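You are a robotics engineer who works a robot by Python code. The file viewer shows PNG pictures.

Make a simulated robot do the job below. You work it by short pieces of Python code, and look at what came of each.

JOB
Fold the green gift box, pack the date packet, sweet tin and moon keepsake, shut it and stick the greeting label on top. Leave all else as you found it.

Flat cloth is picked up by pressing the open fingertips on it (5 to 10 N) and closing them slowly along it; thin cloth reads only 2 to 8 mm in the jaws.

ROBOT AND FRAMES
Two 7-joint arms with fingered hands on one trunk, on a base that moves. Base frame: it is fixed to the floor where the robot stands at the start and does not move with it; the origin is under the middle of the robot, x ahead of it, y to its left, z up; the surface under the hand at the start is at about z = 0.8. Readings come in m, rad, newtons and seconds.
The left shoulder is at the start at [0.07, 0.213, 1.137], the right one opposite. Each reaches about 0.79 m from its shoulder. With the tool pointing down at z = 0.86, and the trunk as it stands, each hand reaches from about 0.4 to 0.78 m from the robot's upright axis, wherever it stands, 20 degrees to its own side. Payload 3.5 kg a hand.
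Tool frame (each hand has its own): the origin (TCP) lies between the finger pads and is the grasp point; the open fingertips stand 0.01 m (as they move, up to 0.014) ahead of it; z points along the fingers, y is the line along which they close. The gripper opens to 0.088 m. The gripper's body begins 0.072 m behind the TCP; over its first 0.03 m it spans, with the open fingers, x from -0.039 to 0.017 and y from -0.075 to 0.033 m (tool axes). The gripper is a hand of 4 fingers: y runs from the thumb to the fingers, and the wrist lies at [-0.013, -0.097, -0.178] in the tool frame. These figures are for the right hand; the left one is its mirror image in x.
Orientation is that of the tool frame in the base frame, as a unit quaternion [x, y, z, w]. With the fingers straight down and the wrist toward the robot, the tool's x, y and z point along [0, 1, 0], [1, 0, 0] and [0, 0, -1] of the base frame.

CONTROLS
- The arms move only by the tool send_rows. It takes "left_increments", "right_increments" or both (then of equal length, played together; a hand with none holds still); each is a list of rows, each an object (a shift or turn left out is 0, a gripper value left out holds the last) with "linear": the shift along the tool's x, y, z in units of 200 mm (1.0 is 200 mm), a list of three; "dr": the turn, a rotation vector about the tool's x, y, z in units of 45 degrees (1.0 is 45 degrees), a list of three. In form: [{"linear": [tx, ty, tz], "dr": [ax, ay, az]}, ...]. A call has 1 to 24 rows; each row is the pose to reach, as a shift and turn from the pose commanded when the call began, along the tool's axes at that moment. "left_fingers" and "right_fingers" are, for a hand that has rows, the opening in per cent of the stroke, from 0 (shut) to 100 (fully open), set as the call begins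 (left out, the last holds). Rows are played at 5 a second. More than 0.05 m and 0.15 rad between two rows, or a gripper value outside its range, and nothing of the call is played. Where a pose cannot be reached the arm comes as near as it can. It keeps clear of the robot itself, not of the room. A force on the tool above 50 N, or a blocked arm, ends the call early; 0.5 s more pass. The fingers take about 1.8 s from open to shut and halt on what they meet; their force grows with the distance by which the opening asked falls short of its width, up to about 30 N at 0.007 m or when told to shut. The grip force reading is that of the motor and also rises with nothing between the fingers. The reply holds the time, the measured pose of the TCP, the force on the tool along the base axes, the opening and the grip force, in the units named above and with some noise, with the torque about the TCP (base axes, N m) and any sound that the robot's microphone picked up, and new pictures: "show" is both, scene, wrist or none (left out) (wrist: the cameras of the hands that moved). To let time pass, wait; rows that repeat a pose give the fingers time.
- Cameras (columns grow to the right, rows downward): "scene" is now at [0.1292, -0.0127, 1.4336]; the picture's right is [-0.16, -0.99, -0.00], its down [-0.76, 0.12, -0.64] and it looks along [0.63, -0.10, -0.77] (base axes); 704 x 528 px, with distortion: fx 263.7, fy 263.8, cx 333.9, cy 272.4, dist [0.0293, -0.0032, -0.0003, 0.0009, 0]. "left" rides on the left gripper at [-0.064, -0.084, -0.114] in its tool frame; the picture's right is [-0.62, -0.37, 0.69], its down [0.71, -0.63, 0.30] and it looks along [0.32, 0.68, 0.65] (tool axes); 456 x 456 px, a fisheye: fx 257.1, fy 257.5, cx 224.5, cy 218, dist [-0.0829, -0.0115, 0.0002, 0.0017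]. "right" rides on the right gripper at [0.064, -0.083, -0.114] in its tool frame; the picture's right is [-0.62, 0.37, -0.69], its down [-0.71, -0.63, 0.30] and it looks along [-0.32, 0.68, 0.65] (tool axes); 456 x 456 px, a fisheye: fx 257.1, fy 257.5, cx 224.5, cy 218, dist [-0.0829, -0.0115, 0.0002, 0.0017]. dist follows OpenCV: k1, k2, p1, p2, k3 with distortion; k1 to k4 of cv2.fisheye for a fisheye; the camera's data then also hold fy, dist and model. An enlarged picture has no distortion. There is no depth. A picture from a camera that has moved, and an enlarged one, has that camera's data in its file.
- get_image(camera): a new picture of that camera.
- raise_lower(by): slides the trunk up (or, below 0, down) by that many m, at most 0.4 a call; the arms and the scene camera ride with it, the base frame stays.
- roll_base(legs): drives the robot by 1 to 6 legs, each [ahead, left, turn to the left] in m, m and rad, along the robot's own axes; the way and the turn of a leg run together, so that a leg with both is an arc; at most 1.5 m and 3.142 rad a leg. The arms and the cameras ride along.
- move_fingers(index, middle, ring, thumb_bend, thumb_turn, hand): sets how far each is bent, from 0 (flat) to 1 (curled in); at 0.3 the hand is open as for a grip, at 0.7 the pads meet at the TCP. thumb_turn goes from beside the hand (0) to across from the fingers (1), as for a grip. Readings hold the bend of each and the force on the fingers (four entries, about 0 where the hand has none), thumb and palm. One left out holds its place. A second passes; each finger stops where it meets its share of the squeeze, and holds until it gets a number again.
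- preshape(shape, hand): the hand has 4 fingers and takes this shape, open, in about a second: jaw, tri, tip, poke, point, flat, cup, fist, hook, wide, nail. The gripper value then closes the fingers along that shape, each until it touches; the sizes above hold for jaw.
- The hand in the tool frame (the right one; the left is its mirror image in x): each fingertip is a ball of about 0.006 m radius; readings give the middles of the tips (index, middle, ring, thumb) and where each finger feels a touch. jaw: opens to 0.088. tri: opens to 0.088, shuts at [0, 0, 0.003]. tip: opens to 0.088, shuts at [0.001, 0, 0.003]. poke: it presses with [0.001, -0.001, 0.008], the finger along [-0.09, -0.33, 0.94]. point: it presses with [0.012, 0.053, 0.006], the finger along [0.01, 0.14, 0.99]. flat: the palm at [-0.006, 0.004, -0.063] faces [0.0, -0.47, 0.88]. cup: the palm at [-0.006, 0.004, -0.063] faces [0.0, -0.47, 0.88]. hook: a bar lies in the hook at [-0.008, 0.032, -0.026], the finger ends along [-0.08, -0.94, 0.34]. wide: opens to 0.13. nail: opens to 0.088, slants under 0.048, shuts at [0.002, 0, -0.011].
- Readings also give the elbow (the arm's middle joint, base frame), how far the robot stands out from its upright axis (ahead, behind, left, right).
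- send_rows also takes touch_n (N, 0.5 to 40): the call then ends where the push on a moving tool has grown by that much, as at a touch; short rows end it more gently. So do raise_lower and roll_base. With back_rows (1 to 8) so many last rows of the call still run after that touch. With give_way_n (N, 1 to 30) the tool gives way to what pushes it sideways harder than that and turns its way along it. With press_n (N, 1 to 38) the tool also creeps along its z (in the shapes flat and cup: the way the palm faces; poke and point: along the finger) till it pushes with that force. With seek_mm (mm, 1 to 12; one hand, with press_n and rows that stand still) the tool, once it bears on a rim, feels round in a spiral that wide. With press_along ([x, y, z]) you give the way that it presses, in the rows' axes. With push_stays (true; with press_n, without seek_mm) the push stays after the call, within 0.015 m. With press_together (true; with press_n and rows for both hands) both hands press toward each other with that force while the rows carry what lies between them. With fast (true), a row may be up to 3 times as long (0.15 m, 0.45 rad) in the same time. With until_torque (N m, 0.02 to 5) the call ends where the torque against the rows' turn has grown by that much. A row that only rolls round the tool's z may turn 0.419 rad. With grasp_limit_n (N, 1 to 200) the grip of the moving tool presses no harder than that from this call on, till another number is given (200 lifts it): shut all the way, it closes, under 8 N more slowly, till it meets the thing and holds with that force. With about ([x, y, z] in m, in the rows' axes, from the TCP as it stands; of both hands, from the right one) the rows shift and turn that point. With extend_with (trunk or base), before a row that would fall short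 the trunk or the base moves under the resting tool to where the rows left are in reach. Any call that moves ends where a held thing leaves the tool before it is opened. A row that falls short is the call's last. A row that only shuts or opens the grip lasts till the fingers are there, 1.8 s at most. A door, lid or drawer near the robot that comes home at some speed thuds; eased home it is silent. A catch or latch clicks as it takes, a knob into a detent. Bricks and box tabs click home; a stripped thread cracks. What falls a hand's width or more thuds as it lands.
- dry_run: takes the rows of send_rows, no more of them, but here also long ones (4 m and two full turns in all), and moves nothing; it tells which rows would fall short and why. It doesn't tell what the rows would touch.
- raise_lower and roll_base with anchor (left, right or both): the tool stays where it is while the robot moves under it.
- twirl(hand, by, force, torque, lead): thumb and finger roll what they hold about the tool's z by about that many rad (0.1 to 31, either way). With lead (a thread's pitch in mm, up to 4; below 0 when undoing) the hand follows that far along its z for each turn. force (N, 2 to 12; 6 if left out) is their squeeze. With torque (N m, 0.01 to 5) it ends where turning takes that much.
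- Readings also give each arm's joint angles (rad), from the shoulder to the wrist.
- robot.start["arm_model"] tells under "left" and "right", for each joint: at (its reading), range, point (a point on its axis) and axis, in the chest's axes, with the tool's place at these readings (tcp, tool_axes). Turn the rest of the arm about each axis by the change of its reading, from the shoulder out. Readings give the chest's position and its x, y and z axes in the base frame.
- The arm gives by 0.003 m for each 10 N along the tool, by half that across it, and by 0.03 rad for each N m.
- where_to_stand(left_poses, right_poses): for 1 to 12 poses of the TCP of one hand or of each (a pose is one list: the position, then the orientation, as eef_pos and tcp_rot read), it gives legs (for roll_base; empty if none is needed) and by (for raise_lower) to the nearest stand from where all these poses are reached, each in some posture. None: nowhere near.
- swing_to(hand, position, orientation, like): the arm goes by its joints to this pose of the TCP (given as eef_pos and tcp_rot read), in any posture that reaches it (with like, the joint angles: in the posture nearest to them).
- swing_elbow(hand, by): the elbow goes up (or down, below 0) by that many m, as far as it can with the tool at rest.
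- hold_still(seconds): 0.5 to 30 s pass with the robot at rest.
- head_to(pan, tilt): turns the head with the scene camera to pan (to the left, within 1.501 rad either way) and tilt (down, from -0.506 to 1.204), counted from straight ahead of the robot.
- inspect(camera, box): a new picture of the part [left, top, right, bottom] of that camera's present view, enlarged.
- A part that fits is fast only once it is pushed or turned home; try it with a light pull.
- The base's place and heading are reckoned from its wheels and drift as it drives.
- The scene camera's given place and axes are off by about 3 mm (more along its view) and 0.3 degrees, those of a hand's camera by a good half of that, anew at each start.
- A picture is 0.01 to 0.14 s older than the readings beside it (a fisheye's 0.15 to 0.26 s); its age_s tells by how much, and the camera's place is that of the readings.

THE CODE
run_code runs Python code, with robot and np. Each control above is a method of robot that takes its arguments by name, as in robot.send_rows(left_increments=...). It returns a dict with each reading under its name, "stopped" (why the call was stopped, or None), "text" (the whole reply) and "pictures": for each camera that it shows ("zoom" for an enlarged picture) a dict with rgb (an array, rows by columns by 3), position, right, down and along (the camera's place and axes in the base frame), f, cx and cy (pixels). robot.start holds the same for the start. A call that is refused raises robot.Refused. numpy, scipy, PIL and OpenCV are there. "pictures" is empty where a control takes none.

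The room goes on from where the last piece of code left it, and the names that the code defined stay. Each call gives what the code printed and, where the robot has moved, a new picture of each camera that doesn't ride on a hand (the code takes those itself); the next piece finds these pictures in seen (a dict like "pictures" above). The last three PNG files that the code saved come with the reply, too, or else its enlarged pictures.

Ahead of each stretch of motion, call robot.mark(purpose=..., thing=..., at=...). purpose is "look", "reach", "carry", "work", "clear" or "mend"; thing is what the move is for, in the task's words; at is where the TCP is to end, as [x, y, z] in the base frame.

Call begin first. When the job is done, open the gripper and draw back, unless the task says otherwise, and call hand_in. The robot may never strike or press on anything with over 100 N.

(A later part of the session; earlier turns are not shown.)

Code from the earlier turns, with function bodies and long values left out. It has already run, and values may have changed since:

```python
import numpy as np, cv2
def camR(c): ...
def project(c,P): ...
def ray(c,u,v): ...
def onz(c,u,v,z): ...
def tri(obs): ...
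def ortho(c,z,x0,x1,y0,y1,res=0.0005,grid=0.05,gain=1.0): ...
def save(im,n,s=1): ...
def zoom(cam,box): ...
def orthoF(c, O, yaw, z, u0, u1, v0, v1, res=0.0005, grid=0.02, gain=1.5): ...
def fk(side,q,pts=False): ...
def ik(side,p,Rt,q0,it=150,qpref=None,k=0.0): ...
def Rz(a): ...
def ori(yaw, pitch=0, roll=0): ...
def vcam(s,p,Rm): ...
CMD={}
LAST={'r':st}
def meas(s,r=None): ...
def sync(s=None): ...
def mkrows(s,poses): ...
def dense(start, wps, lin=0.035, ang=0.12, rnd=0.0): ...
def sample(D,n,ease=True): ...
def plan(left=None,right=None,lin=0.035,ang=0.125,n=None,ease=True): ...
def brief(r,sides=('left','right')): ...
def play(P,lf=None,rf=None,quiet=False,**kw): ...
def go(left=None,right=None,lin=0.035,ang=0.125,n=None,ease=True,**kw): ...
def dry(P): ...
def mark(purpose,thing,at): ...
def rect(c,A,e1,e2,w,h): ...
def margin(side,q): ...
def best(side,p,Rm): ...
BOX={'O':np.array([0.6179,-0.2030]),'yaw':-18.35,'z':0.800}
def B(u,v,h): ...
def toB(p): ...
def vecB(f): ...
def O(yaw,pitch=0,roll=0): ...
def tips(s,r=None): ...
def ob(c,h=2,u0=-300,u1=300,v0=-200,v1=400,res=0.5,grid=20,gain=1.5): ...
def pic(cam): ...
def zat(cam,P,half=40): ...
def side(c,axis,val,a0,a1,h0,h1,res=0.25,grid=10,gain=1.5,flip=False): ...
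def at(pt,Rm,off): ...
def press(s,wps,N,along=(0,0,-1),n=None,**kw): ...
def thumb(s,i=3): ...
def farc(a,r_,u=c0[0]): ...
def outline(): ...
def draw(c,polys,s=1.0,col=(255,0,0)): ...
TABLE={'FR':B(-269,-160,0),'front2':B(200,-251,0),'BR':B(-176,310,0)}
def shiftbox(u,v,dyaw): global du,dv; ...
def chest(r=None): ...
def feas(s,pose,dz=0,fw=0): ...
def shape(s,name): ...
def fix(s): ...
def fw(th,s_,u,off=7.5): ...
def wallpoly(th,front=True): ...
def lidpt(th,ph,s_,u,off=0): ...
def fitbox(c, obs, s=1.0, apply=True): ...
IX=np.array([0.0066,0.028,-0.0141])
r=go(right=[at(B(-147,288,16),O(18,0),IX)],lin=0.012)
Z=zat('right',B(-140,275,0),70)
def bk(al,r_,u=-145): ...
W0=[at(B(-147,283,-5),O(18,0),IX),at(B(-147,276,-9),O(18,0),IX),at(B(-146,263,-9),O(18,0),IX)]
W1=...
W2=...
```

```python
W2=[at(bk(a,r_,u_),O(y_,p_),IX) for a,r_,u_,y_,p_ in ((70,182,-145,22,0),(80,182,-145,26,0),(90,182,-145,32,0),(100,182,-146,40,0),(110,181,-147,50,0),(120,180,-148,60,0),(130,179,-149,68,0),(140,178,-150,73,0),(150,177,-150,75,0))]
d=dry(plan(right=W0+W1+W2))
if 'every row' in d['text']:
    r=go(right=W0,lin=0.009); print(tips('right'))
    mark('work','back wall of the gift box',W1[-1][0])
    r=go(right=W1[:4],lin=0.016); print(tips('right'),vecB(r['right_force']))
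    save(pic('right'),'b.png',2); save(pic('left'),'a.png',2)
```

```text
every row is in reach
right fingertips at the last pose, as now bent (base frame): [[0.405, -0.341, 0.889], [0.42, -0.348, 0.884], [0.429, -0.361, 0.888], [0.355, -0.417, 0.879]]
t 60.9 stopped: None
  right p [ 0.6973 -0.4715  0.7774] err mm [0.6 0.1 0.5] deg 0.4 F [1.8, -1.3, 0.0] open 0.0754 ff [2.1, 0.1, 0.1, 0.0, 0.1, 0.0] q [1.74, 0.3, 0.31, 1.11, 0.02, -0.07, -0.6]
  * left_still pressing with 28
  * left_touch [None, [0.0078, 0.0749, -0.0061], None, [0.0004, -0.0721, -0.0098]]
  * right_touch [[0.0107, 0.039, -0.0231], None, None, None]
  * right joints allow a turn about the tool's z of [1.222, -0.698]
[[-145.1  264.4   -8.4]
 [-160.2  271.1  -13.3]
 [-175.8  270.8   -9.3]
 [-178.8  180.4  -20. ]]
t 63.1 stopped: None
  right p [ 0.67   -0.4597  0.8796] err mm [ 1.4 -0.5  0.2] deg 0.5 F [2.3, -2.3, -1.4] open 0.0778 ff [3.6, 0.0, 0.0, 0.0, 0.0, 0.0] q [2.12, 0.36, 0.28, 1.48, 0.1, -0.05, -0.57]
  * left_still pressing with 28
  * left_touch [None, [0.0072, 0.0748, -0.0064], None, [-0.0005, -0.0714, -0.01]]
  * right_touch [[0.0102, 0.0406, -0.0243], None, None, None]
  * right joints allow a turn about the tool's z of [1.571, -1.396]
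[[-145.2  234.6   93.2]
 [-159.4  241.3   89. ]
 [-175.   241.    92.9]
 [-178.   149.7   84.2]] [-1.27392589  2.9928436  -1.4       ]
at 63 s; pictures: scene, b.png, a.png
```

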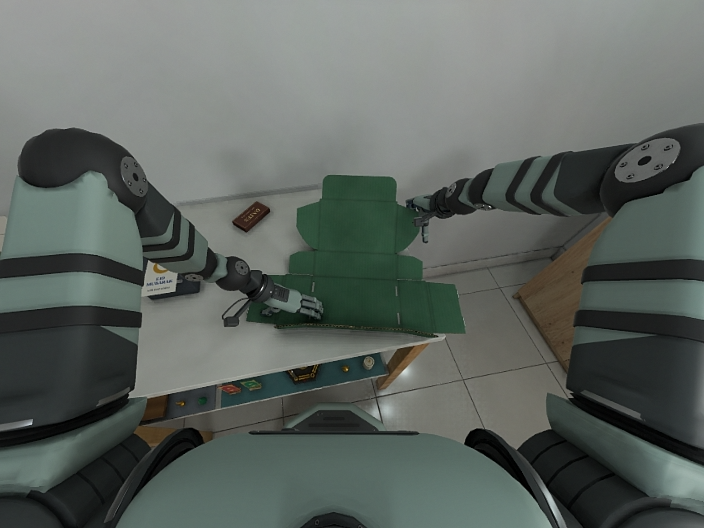

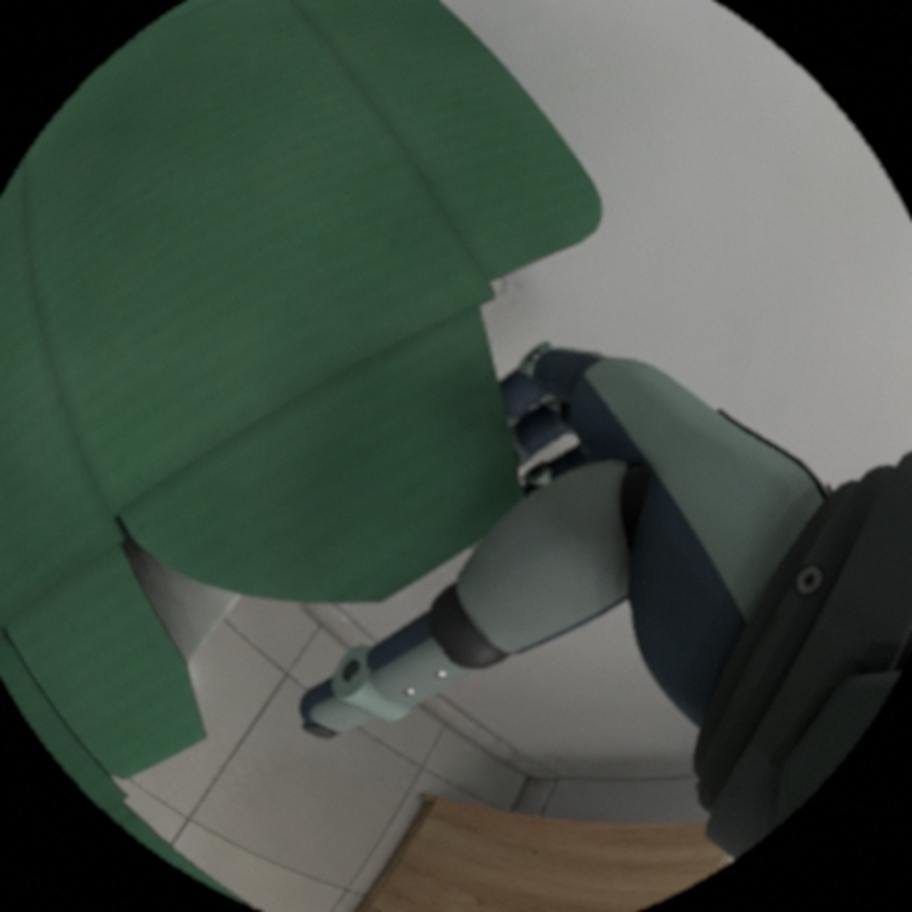

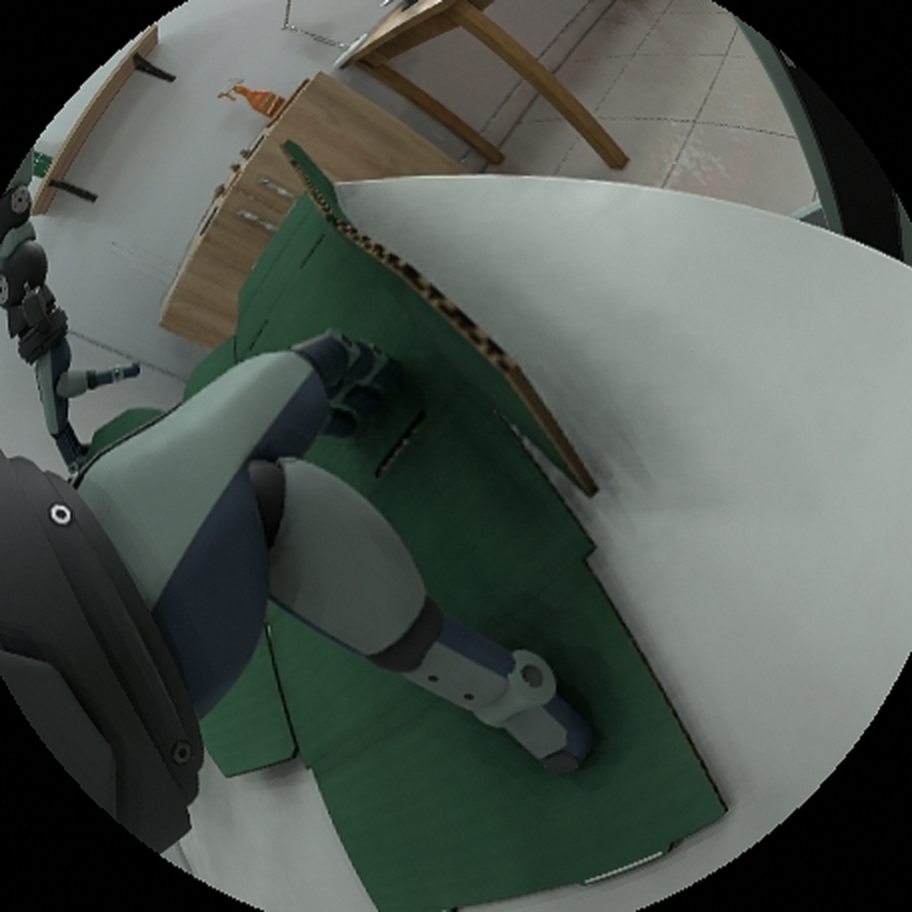

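```python
ANG=dict(front=75,back=0,lid=0,tuck=0,dustL=0,dustR=0,eFL=-10,eFR=-12,eBL=0,eBR=0,sideL=0,sideR=0,stripL=0,stripR=0,innerL=0,innerR=0)
def model(A=None,**kw):
    A=dict(ANG if A is None else A); A.update(kw); F={}; out={}
    U=np.array([1.,0,0]);V=np.array([0,1.,0]);Hh=np.array([0,0,1.])
    def child(par,o,d,a,ang):
        # par=(origin, e_a, e_s, n); o: origin in world; d: outward dir; a: along dir
        n=par[3]; t=np.radians(ang); return (o,a,d*np.cos(t)+n*np.sin(t),n*np.cos(t)-d*np.sin(t))
    base=(np.array([0,0,1.5]),U,V,Hh); pt=lambda f,a,s_: f[0]+f[1]*a+f[2]*s_
    F['base']=base; out['base']=[(119,75),(-119,75),(-119,-75),(119,-75),(119,75)]
    F['front']=child(base,pt(base,0,-75),-V,U,A['front']); out['front']=[(-115.5,0),(-115.5,73),(-11,73),(-8,65),(0,62),(8,65),(11,73),(115.5,73),(115.5,0)]
    F['back']=child(base,pt(base,0,75),V,U,A['back']); out['back']=[(-115.5,0),(-115.5,73),(115.5,73),(115.5,0)]
    F['lid']=child(F['back'],pt(F['back'],0,73),F['back'][2],U,A['lid']); out['lid']=[(-108,0),(-108,145),(108,145),(108,0)]
    F['tuck']=child(F['lid'],pt(F['lid'],0,145),F['lid'][2],U,A['tuck']); out['tuck']=[(-103,0),(-103,49),(-98,62),(-84,68),(84,68),(98,62),(103,49),(103,0)]
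    for sd,sg in (('L',1),('R',-1)):
        l=F['lid']; F['dust'+sd]=child(l,pt(l,sg*108,0),sg*U,l[2],A['dust'+sd]); out['dust'+sd]=[(1,0),(5,17),(18,32),(37,47),(62,64),(117,64),(138,0)]
        for w,nm in (('front','eF'),('back','eB')):
            l=F[w]; F[nm+sd]=child(l,pt(l,sg*115.5,0),sg*U,l[2],A[nm+sd]); out[nm+sd]=[(2,0),(2,69),(56,69),(68.5,45),(71,0)]
        F['side'+sd]=child(base,pt(base,sg*119,0),sg*U,V,A['side'+sd]); out['side'+sd]=[(-75.5,0),(-75.5,73),(75.5,73),(75.5,0)]
        l=F['side'+sd]; F['strip'+sd]=child(l,pt(l,0,73),l[2],V,A['strip'+sd]); out['strip'+sd]=[(-72.5,0),(-72,8),(72,8),(72.5,0)]
        l=F['strip'+sd]; F['inner'+sd]=child(l,pt(l,0,8),l[2],V,A['inner'+sd]); out['inner'+sd]=[(-72,0),(-70,70),(-53,70),(-52,73),(-26,73),(-25,70),(25,70),(26,73),(52,73),(53,70),(70,70),(72,0)]
    return F,{k:[pt(F[k],a,s_) for a,s_ in v] for k,v in out.items()}
def mp(name,a,s_,n=0,**kw):
    f=model(**kw)[0][name]; return f[0]+f[1]*a+f[2]*s_+f[3]*n
def over(c,s=1.6,names=None,**kw):
    M=model(**kw)[1]; return draw(c,[[B(*p) for p in P] for k,P in M.items() if names is None or k in names],s)
from scipy.optimize import least_squares
def fitang(obs,keys,pose=False):
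    # obs: (cam,scale,px,py,panel,a,s)
    def res(x):
        A=dict(ANG); A.update(dict(zip(keys,x))); F=model(A)[0]; out=[]
        for c,s,px,py,nm,a,s_ in obs:
            f=F[nm]; p=f[0]+f[1]*a+f[2]*s_
            if pose:
                t=np.radians(x[-1]); p=np.array([p[0]*np.cos(t)+p[1]*np.sin(t)+x[-3],-p[0]*np.sin(t)+p[1]*np.cos(t)+x[-2],p[2]])
            Pw=B(*p); d=np.linalg.norm(Pw-c['position'])
            out+=list((project(c,Pw)-(np.array([px+.5,py+.5])/s-.5))/c['f']*d*1000)
        return out
    o=least_squares(res,[ANG[k] for k in keys]+([0,0,0] if pose else [])); ANG.update({k:round(float(v),1) for k,v in zip(keys,o.x)})
    print({k:ANG[k] for k in keys},'pose',o.x[len(keys):].round(2),'res mm',np.round(o.fun,1).tolist())
    if pose: shiftbox(*o.x[-3:])
Z=zoom('scene',[235,160,505,365]); save(over(Z,back=24,lid=12,dustR=5),'a.png')
```

```text
at 63 s; pictures: a.png
```

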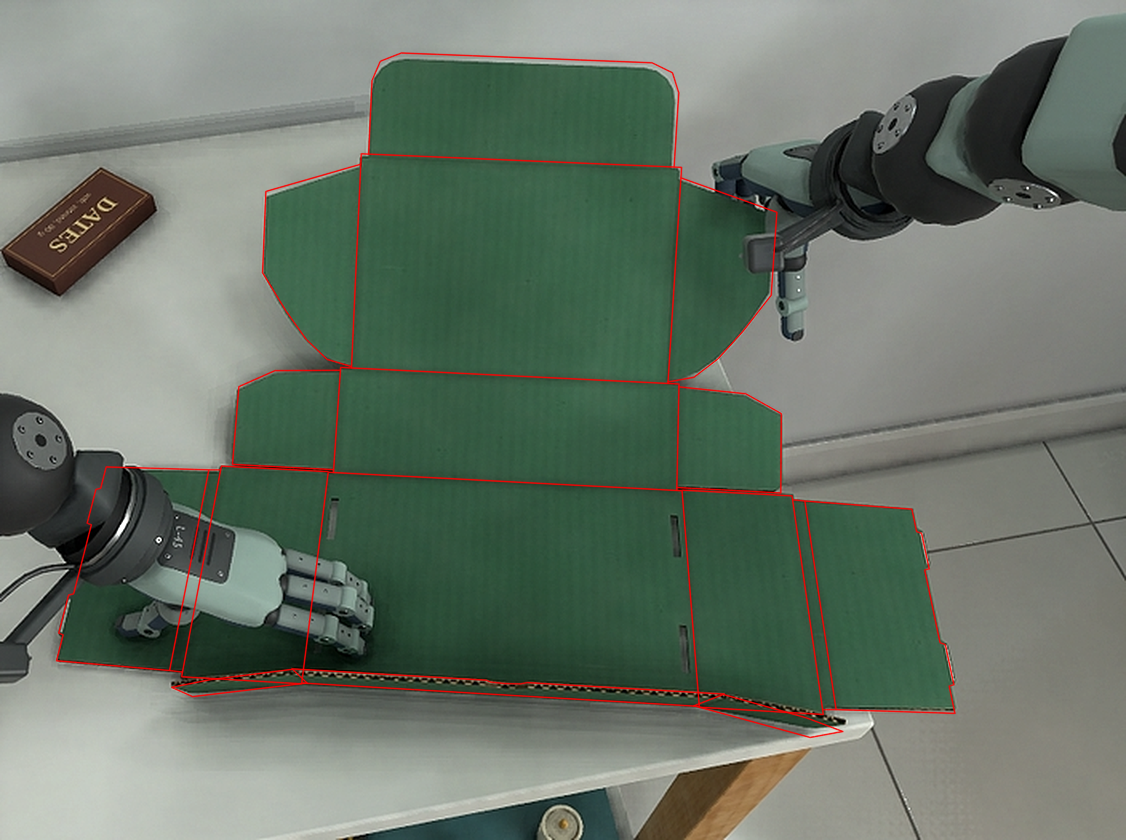

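```python
W=[at(bk(a,r_,u_),O(y_,0),IX) for a,r_,u_,y_ in ((40,185,-145,18),(50,184,-145,19),(60,183,-145,20),(70,183,-145,22),(80,182,-145,26),(90,182,-145,32),(100,182,-146,40),(110,181,-147,50),(120,180,-148,60))]
mark('work','back wall of the gift box',W[-1][0])
r=go(right=W,lin=0.025); print(tips('right'),vecB(r['right_force']))
Z=zoom('scene',[215,160,515,385]); save(over(Z,back=111,lid=15,dustR=7),'a.png'); save(pic('left'),'b.png',2); save(pic('right'),'c.png',2)
```

```text
t 66.8 stopped: None
  right p [ 0.445  -0.3859  0.9429] err mm [-1.7  0.7 -0.4] deg 0.4 F [1.3, 0.0, 0.9] open 0.0764 ff [1.0, 0.0, 0.0, 0.1, 0.0, 0.1] q [2.8, 0.73, -0.08, 2.29, 0.02, -0.22, -1.41]
  * left_still pressing with 28
  * left_touch [None, [0.0074, 0.0753, -0.0064], None, [0.0001, -0.071, -0.0088]]
  * right_touch [[0.0098, 0.0253, -0.0084], None, None, None]
  * right joints allow a turn about the tool's z of [0.698, -2.269]
[[-147.3  -19.4  156.5]
 [-153.5   -3.5  152. ]
 [-165.3    6.7  156.1]
 [-229.5  -59.4  146.4]] [0.48578109 1.20582616 0.9       ]
at 67 s; pictures: scene, a.png, b.png, c.png
```

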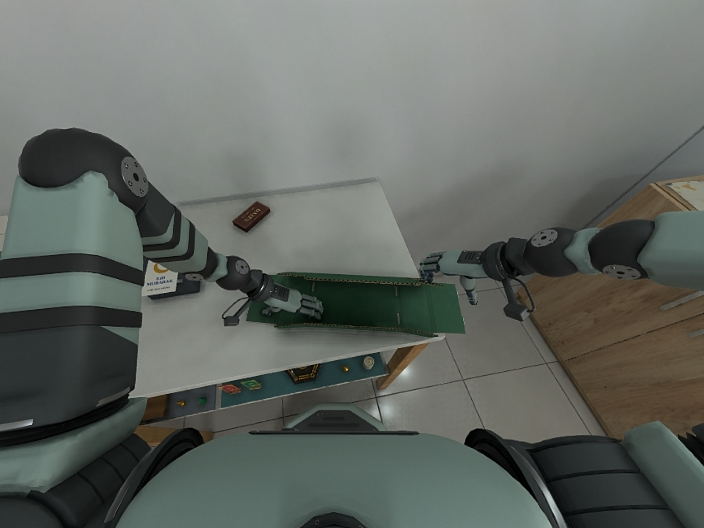

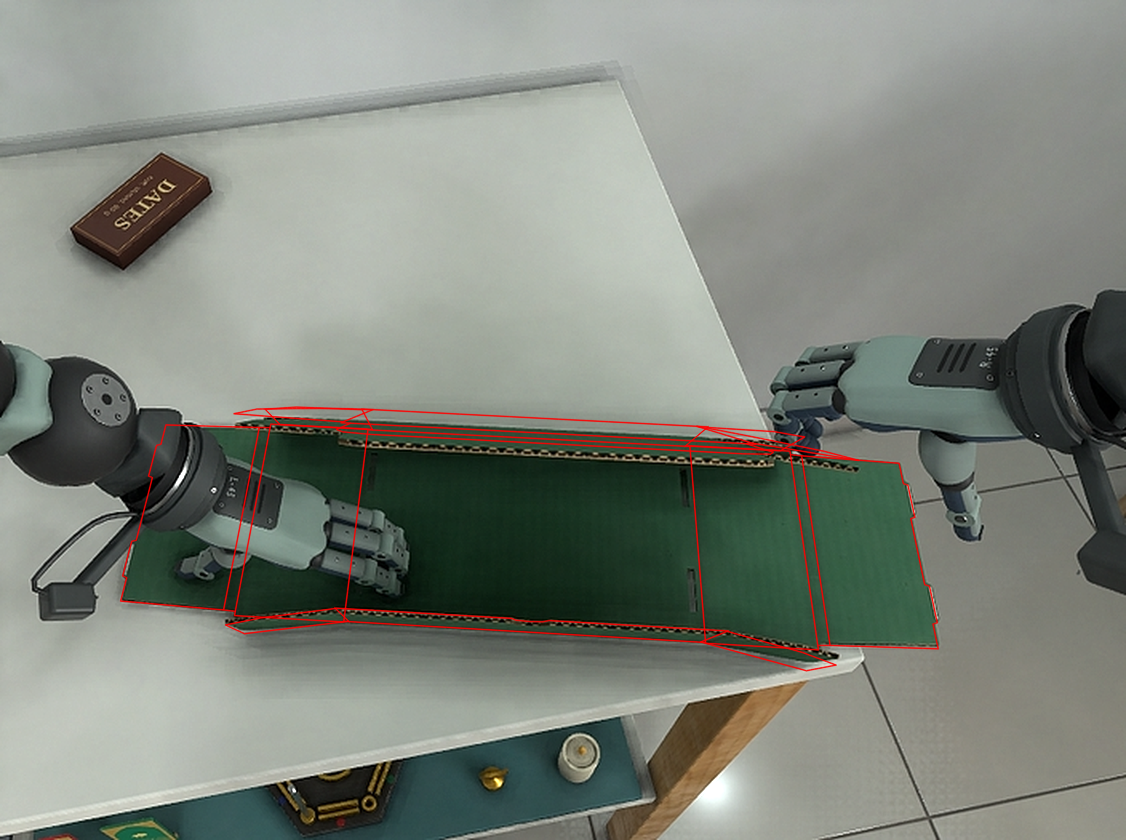

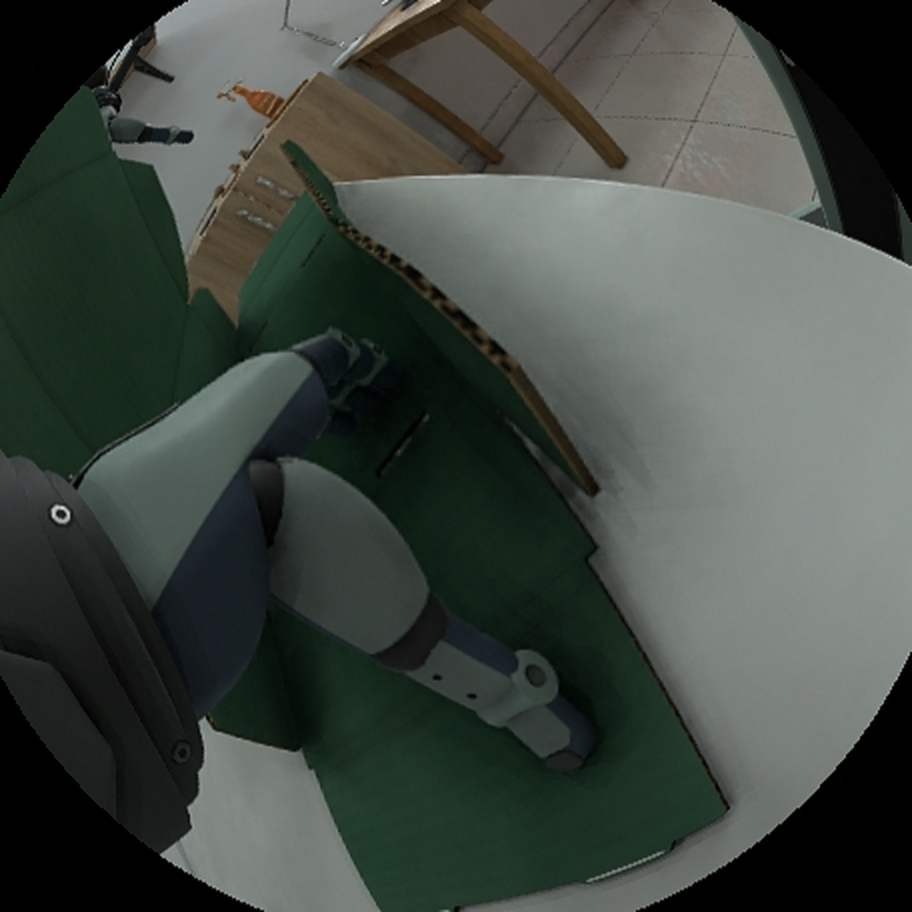

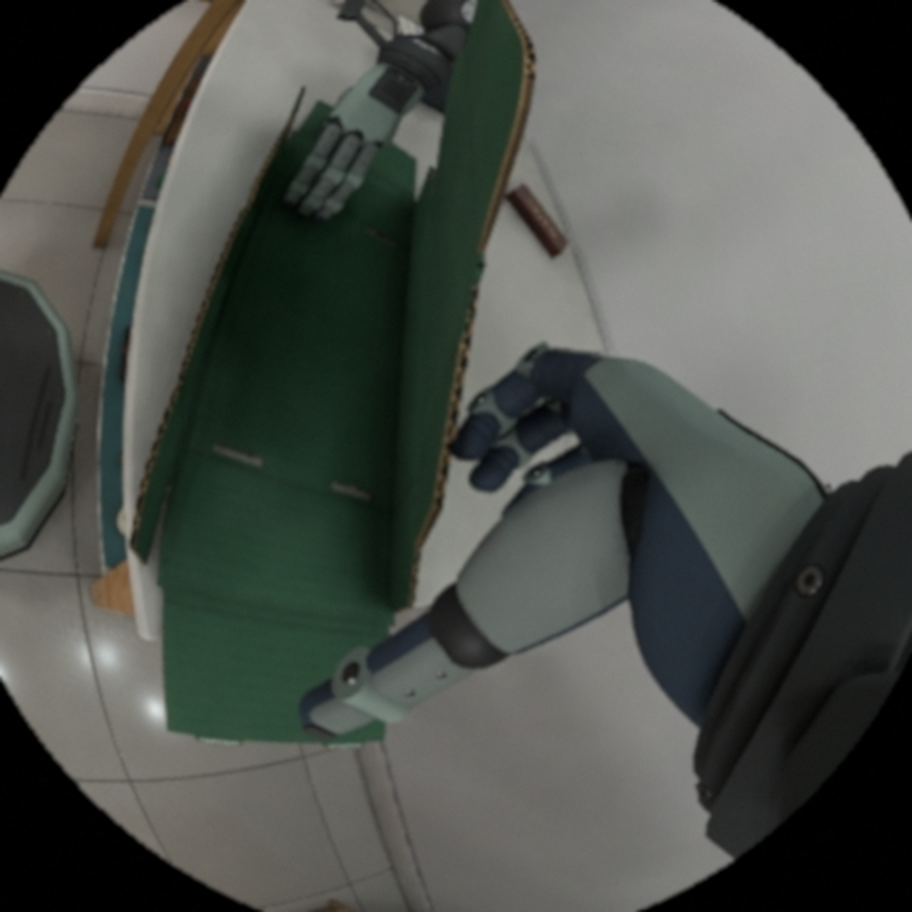

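```python
W=[at(bk(a,r_,u_),O(y_,0),IX) for a,r_,u_,y_ in ((130,178,-147,68),(140,176,-146,73),(149,175,-145,75))]
mark('work','back wall of the gift box',W[-1][0])
r=go(right=W,lin=0.018); print(tips('right'),vecB(r['right_force']),r['left_force'])
Z=zoom('scene',[215,190,515,415]); save(over(Z,back=138,lid=18,dustR=7),'a.png'); save(pic('left'),'b.png',2); save(pic('right'),'c.png',2)
```

```text
t 68.4 stopped: None
  right p [ 0.4007 -0.3632  0.8778] err mm [2.2 2.1 0.3] deg 0.4 F [2.8, -2.1, 2.7] open 0.0763 ff [4.0, 0.1, 0.1, 0.0, 0.1, 0.1] q [2.62, 0.82, -0.13, 2.34, -0.03, -0.19, -1.8]
  * left_still pressing with 28
  * left_touch [None, [0.0071, 0.0743, -0.0062], None, [-0.0001, -0.0709, -0.0098]]
  * right_touch [[0.0087, 0.0306, -0.009], None, None, None]
  * right joints allow a turn about the tool's z of [0.349, -1.92]
[[-142.8  -75.8   93.3]
 [-143.6  -59.7   87.1]
 [-152.3  -46.8   91.2]
 [-231.7  -93.7   81.1]] [-0.90157529  3.38188734  2.7       ] [-4.0, 5.6, 28.8]
at 69 s; pictures: scene, a.png, b.png, c.png
```

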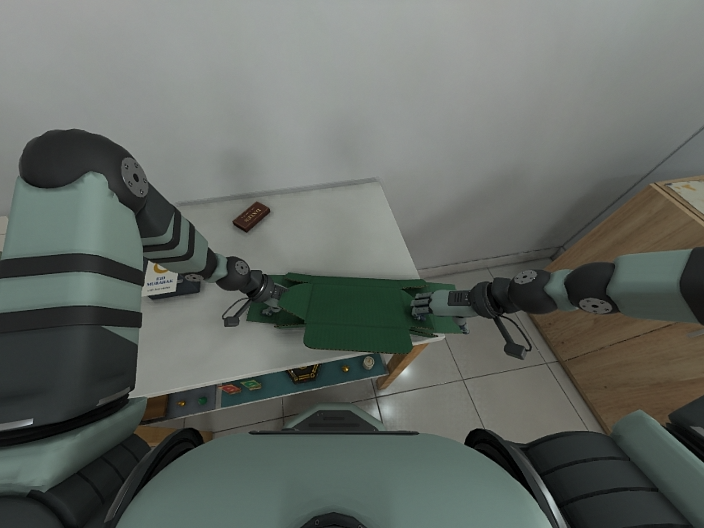

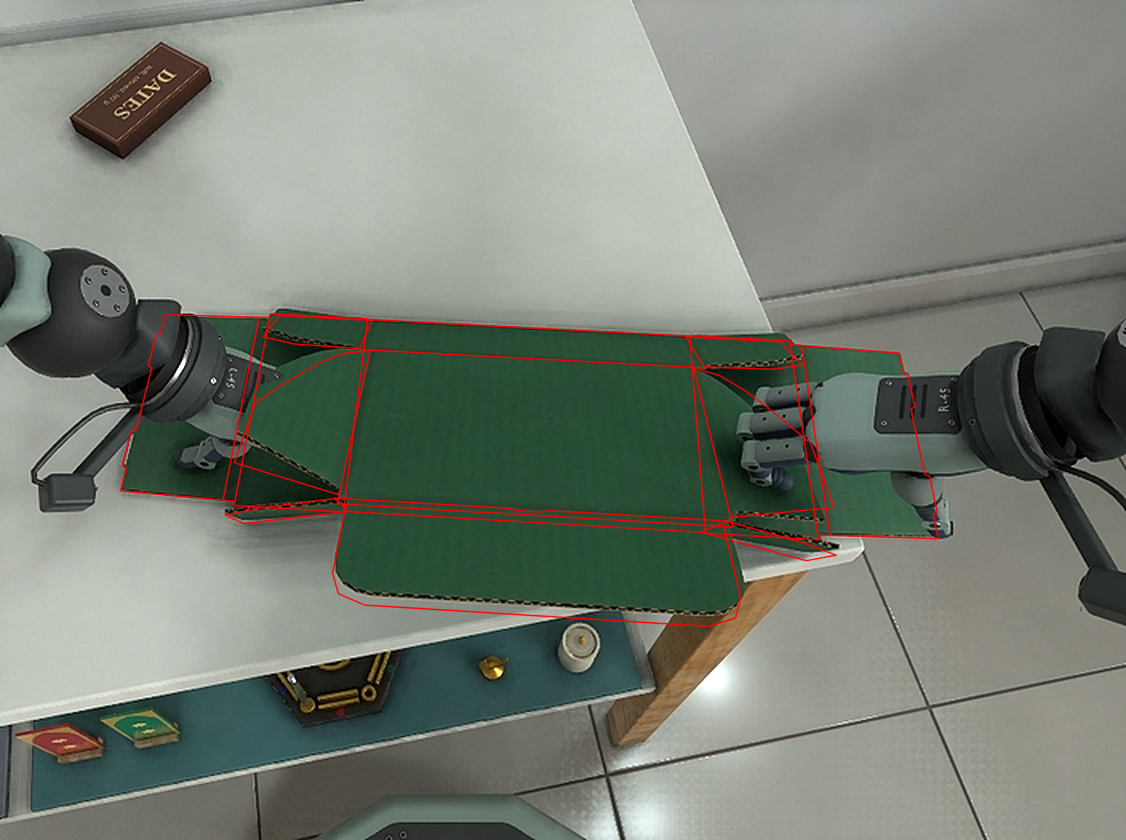

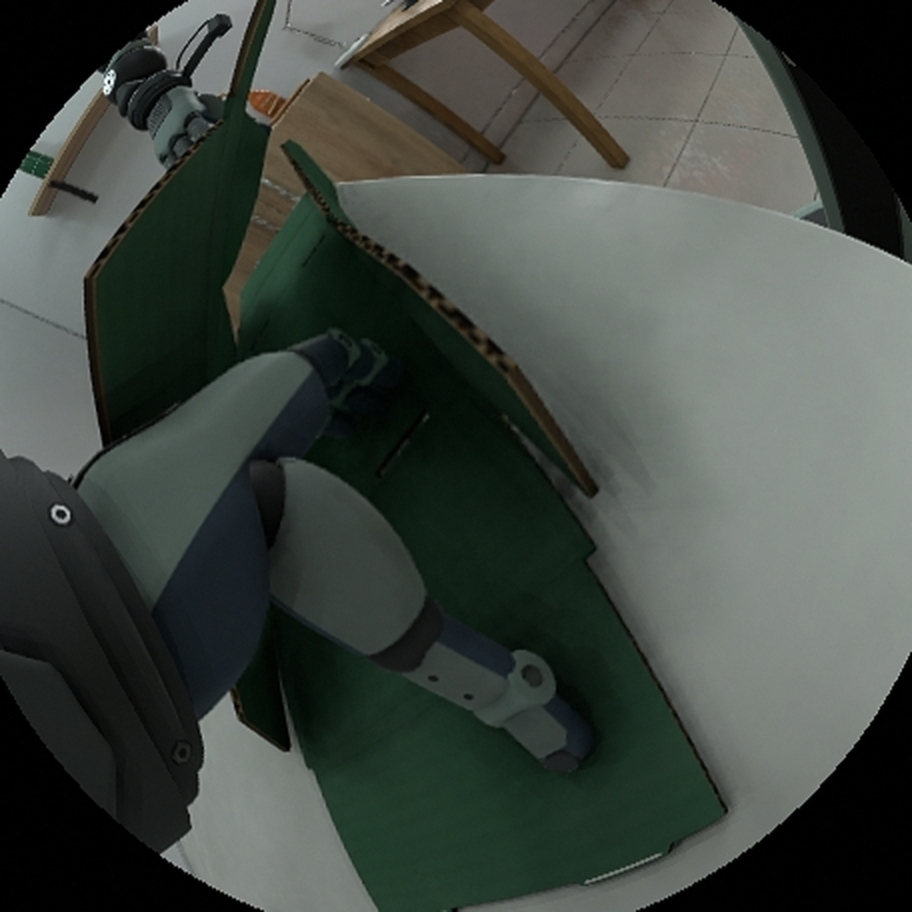

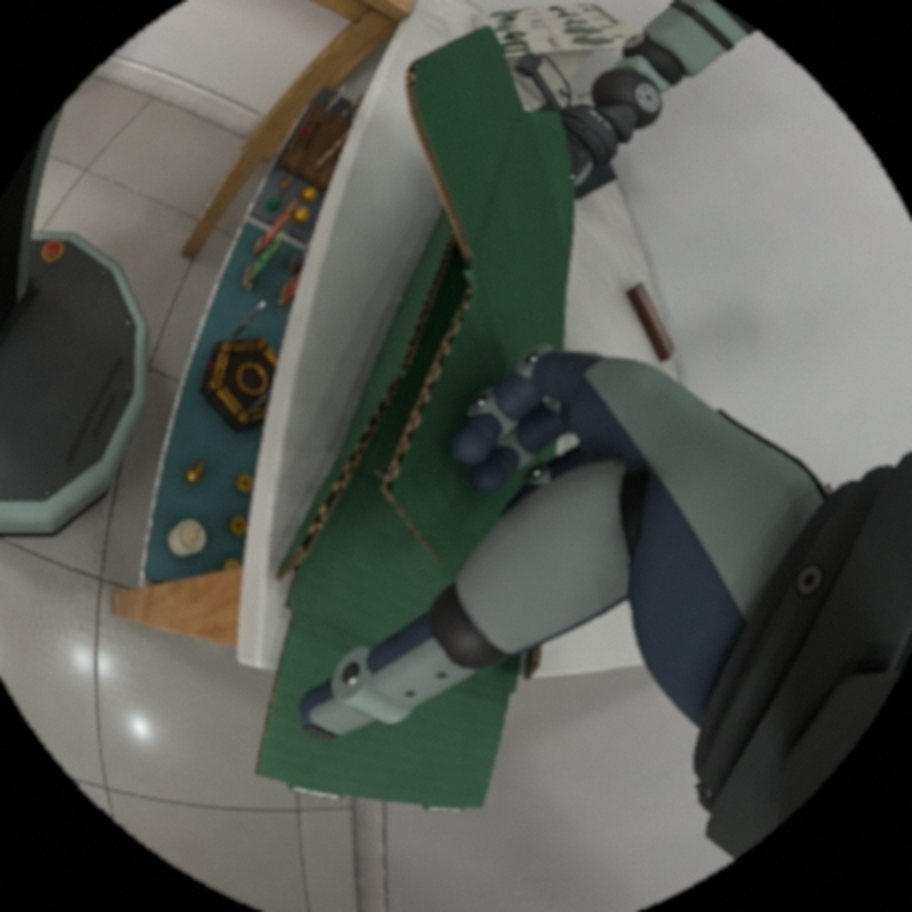

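```python
W=[at(bk(a,r_,u_),O(y_,0),IX) for a,r_,u_,y_ in ((135,177,-146,70),(120,180,-148,62),(105,182,-148,56),(90,183,-150,54),(75,184,-153,54),(66,186,-165,56))]
JI=np.array([0.0048,0.0488,0.0026]); JR=np.array([-0.0225,0.0505,0.0])
Re=O(88,12)
W+= [at(B(-215,140,150),O(66,4),IX),at(B(-205,126,60),Re,JI)]
P=plan(right=W,lin=0.035); d=dry(P)
if 'every row' in d['text']:
    mark('clear','back wall of the gift box',W[-1][0])
    r=play(P); shape('right','jaw'); print(tips('right'))
    Z=zoom('scene',[215,130,515,355]); save(over(Z,back=69,lid=6,dustR=7,eBL=-10,eBR=-10,dustL=-10),'a.png'); save(pic('left'),'b.png',2); save(pic('right'),'c.png',2)
```

```text
every row is in reach
right fingertips at the last pose, as now bent (base frame): [[0.565, -0.492, 0.873], [0.581, -0.493, 0.868], [0.592, -0.504, 0.871], [0.535, -0.572, 0.843]]
t 71.8 stopped: None
  right p [ 0.5622 -0.5158  0.8526] err mm [1.4 0.7 0.2] deg 0.3 F [0.2, 0.2, 0.2] open 0.0765 ff [0.1, 0.1, 0.1, 0.0, 0.0, 0.1] q [1.76, 0.75, 0.41, 0.98, -0.51, -1.13, -1.62]
  * left_still pressing with 28
  * left_touch [None, [0.0071, 0.0757, -0.0067], None, [-0.0007, -0.0716, -0.0093]]
  * right joints allow a turn about the tool's z of [3.665, -0.873]
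right jaw [[0.0047, 0.0479, 0.0039], [-0.0091, 0.0485, 0.0027], [-0.0231, 0.0475, 0.0005], [-0.0001, -0.051, 0.0014]] 0.0821
[[-204.5  127.2   58.4]
 [-204.6  141.    59.8]
 [-206.6  155.    61.8]
 [-301.9  128.5   40.5]]
at 73 s; pictures: scene, a.png, b.png, c.png
```

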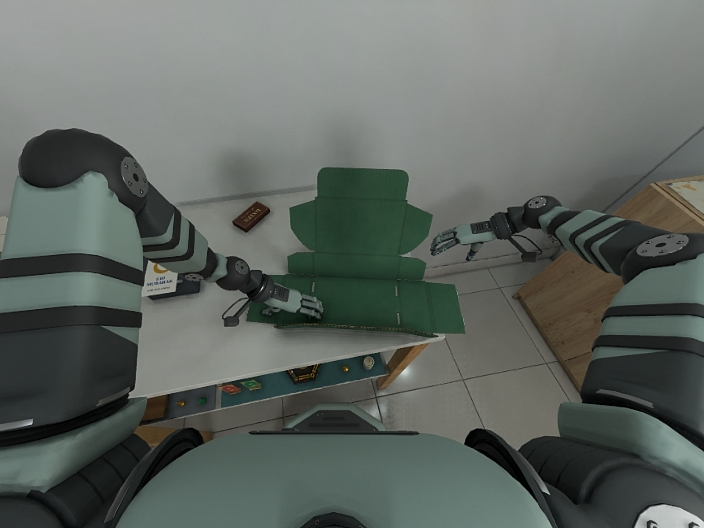

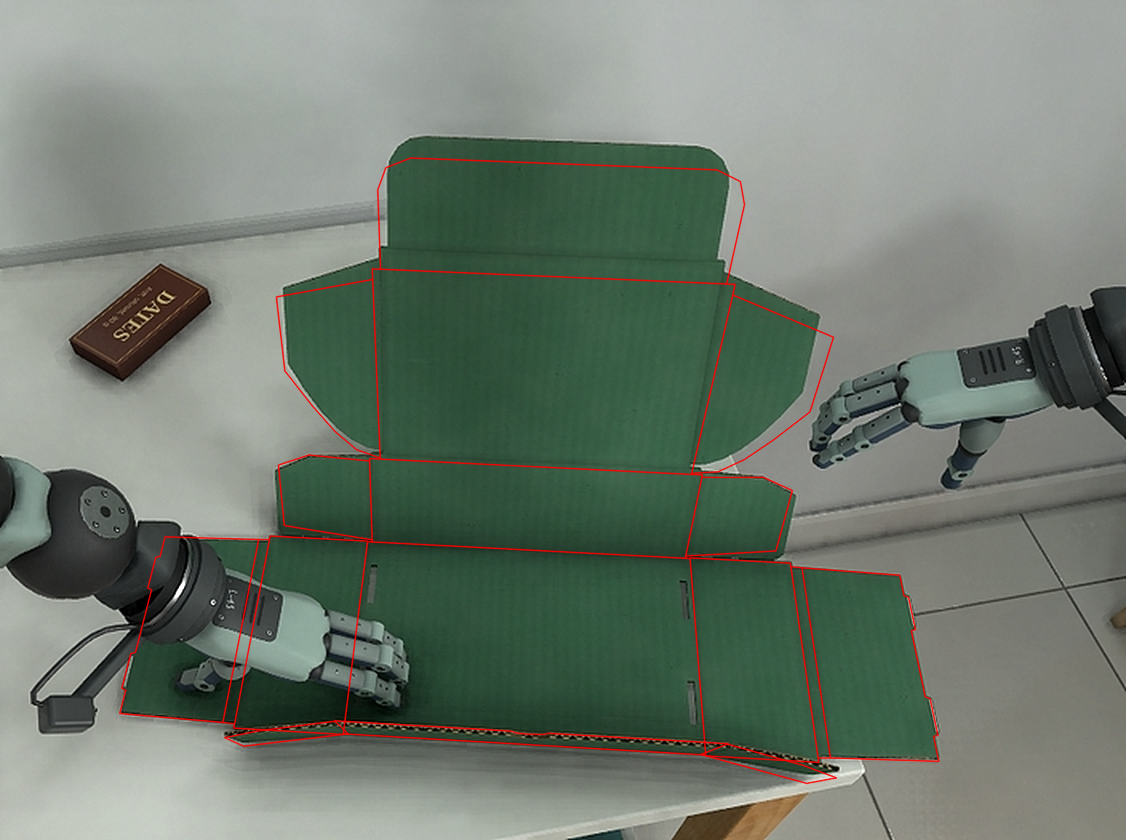

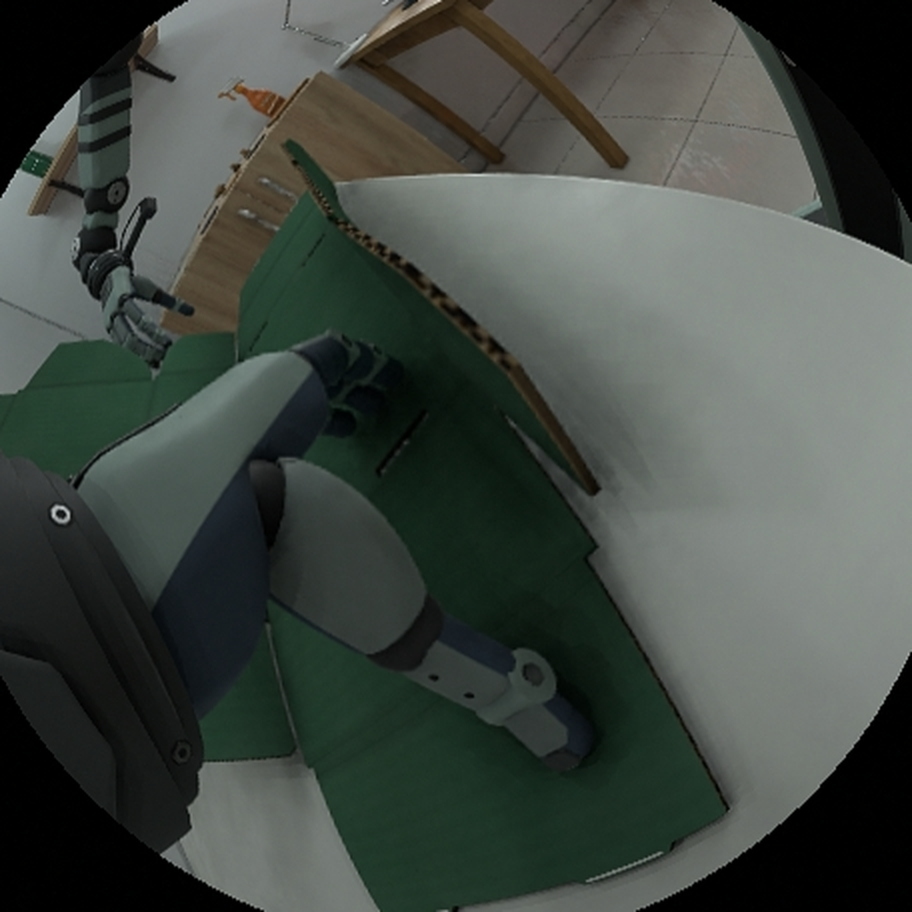

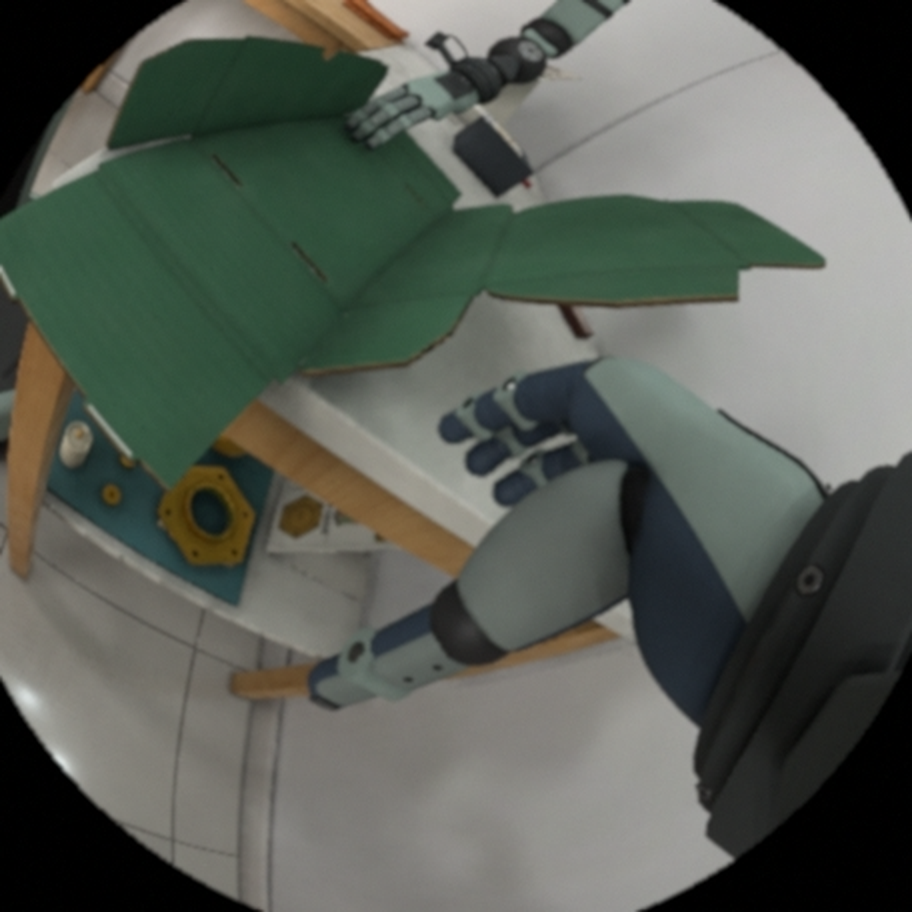

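```python
ANG.update(back=68,lid=0,dustR=5,eBL=-2,eBR=-2,dustL=-10)
pts=[(-178,120,42),(-169,110,40),(-168,95,40),(-164.5,60,40),(-150.5,35,41),(-124,17,42),(-96,20,43),(-72,33,43)]
W=[at(B(*p),Re,JI) for p in pts]
mark('work','right back ear of the gift box',W[-1][0])
r=go(right=W,lin=0.018); print(tips('right'),vecB(r['right_force']))
Z=zoom('scene',[295,215,475,350]); save(over(Z,back=62,eBR=150),'a.png'); save(pic('left'),'b.png',2); save(pic('right'),'c.png',2)
```

```text
t 75.9 stopped: None
  right p [ 0.5247 -0.3578  0.8352] err mm [ 0.5  0.6 -0.2] deg 0.3 F [-1.6, -0.7, 0.3] open 0.0836 ff [0.0, 0.1, 0.7, 0.2, 0.1, 0.1] q [2.04, 0.62, 0.18, 1.73, -0.42, -0.53, -1.73]
  * left_still pressing with 28
  * left_touch [None, [0.0073, 0.0743, -0.0068], None, [0.0001, -0.071, -0.0085]]
  * right_touch [None, None, [-0.026, 0.0546, 0.0051], None]
  * right joints allow a turn about the tool's z of [5.585, -2.094]
[[ -69.9   33.1   43.3]
 [ -70.1   47.3   42. ]
 [ -71.    61.    45.6]
 [-168.5   34.2   23.9]] [-1.24717543 -1.2225193   0.3       ]
at 76 s; pictures: scene, a.png, b.png, c.png
```

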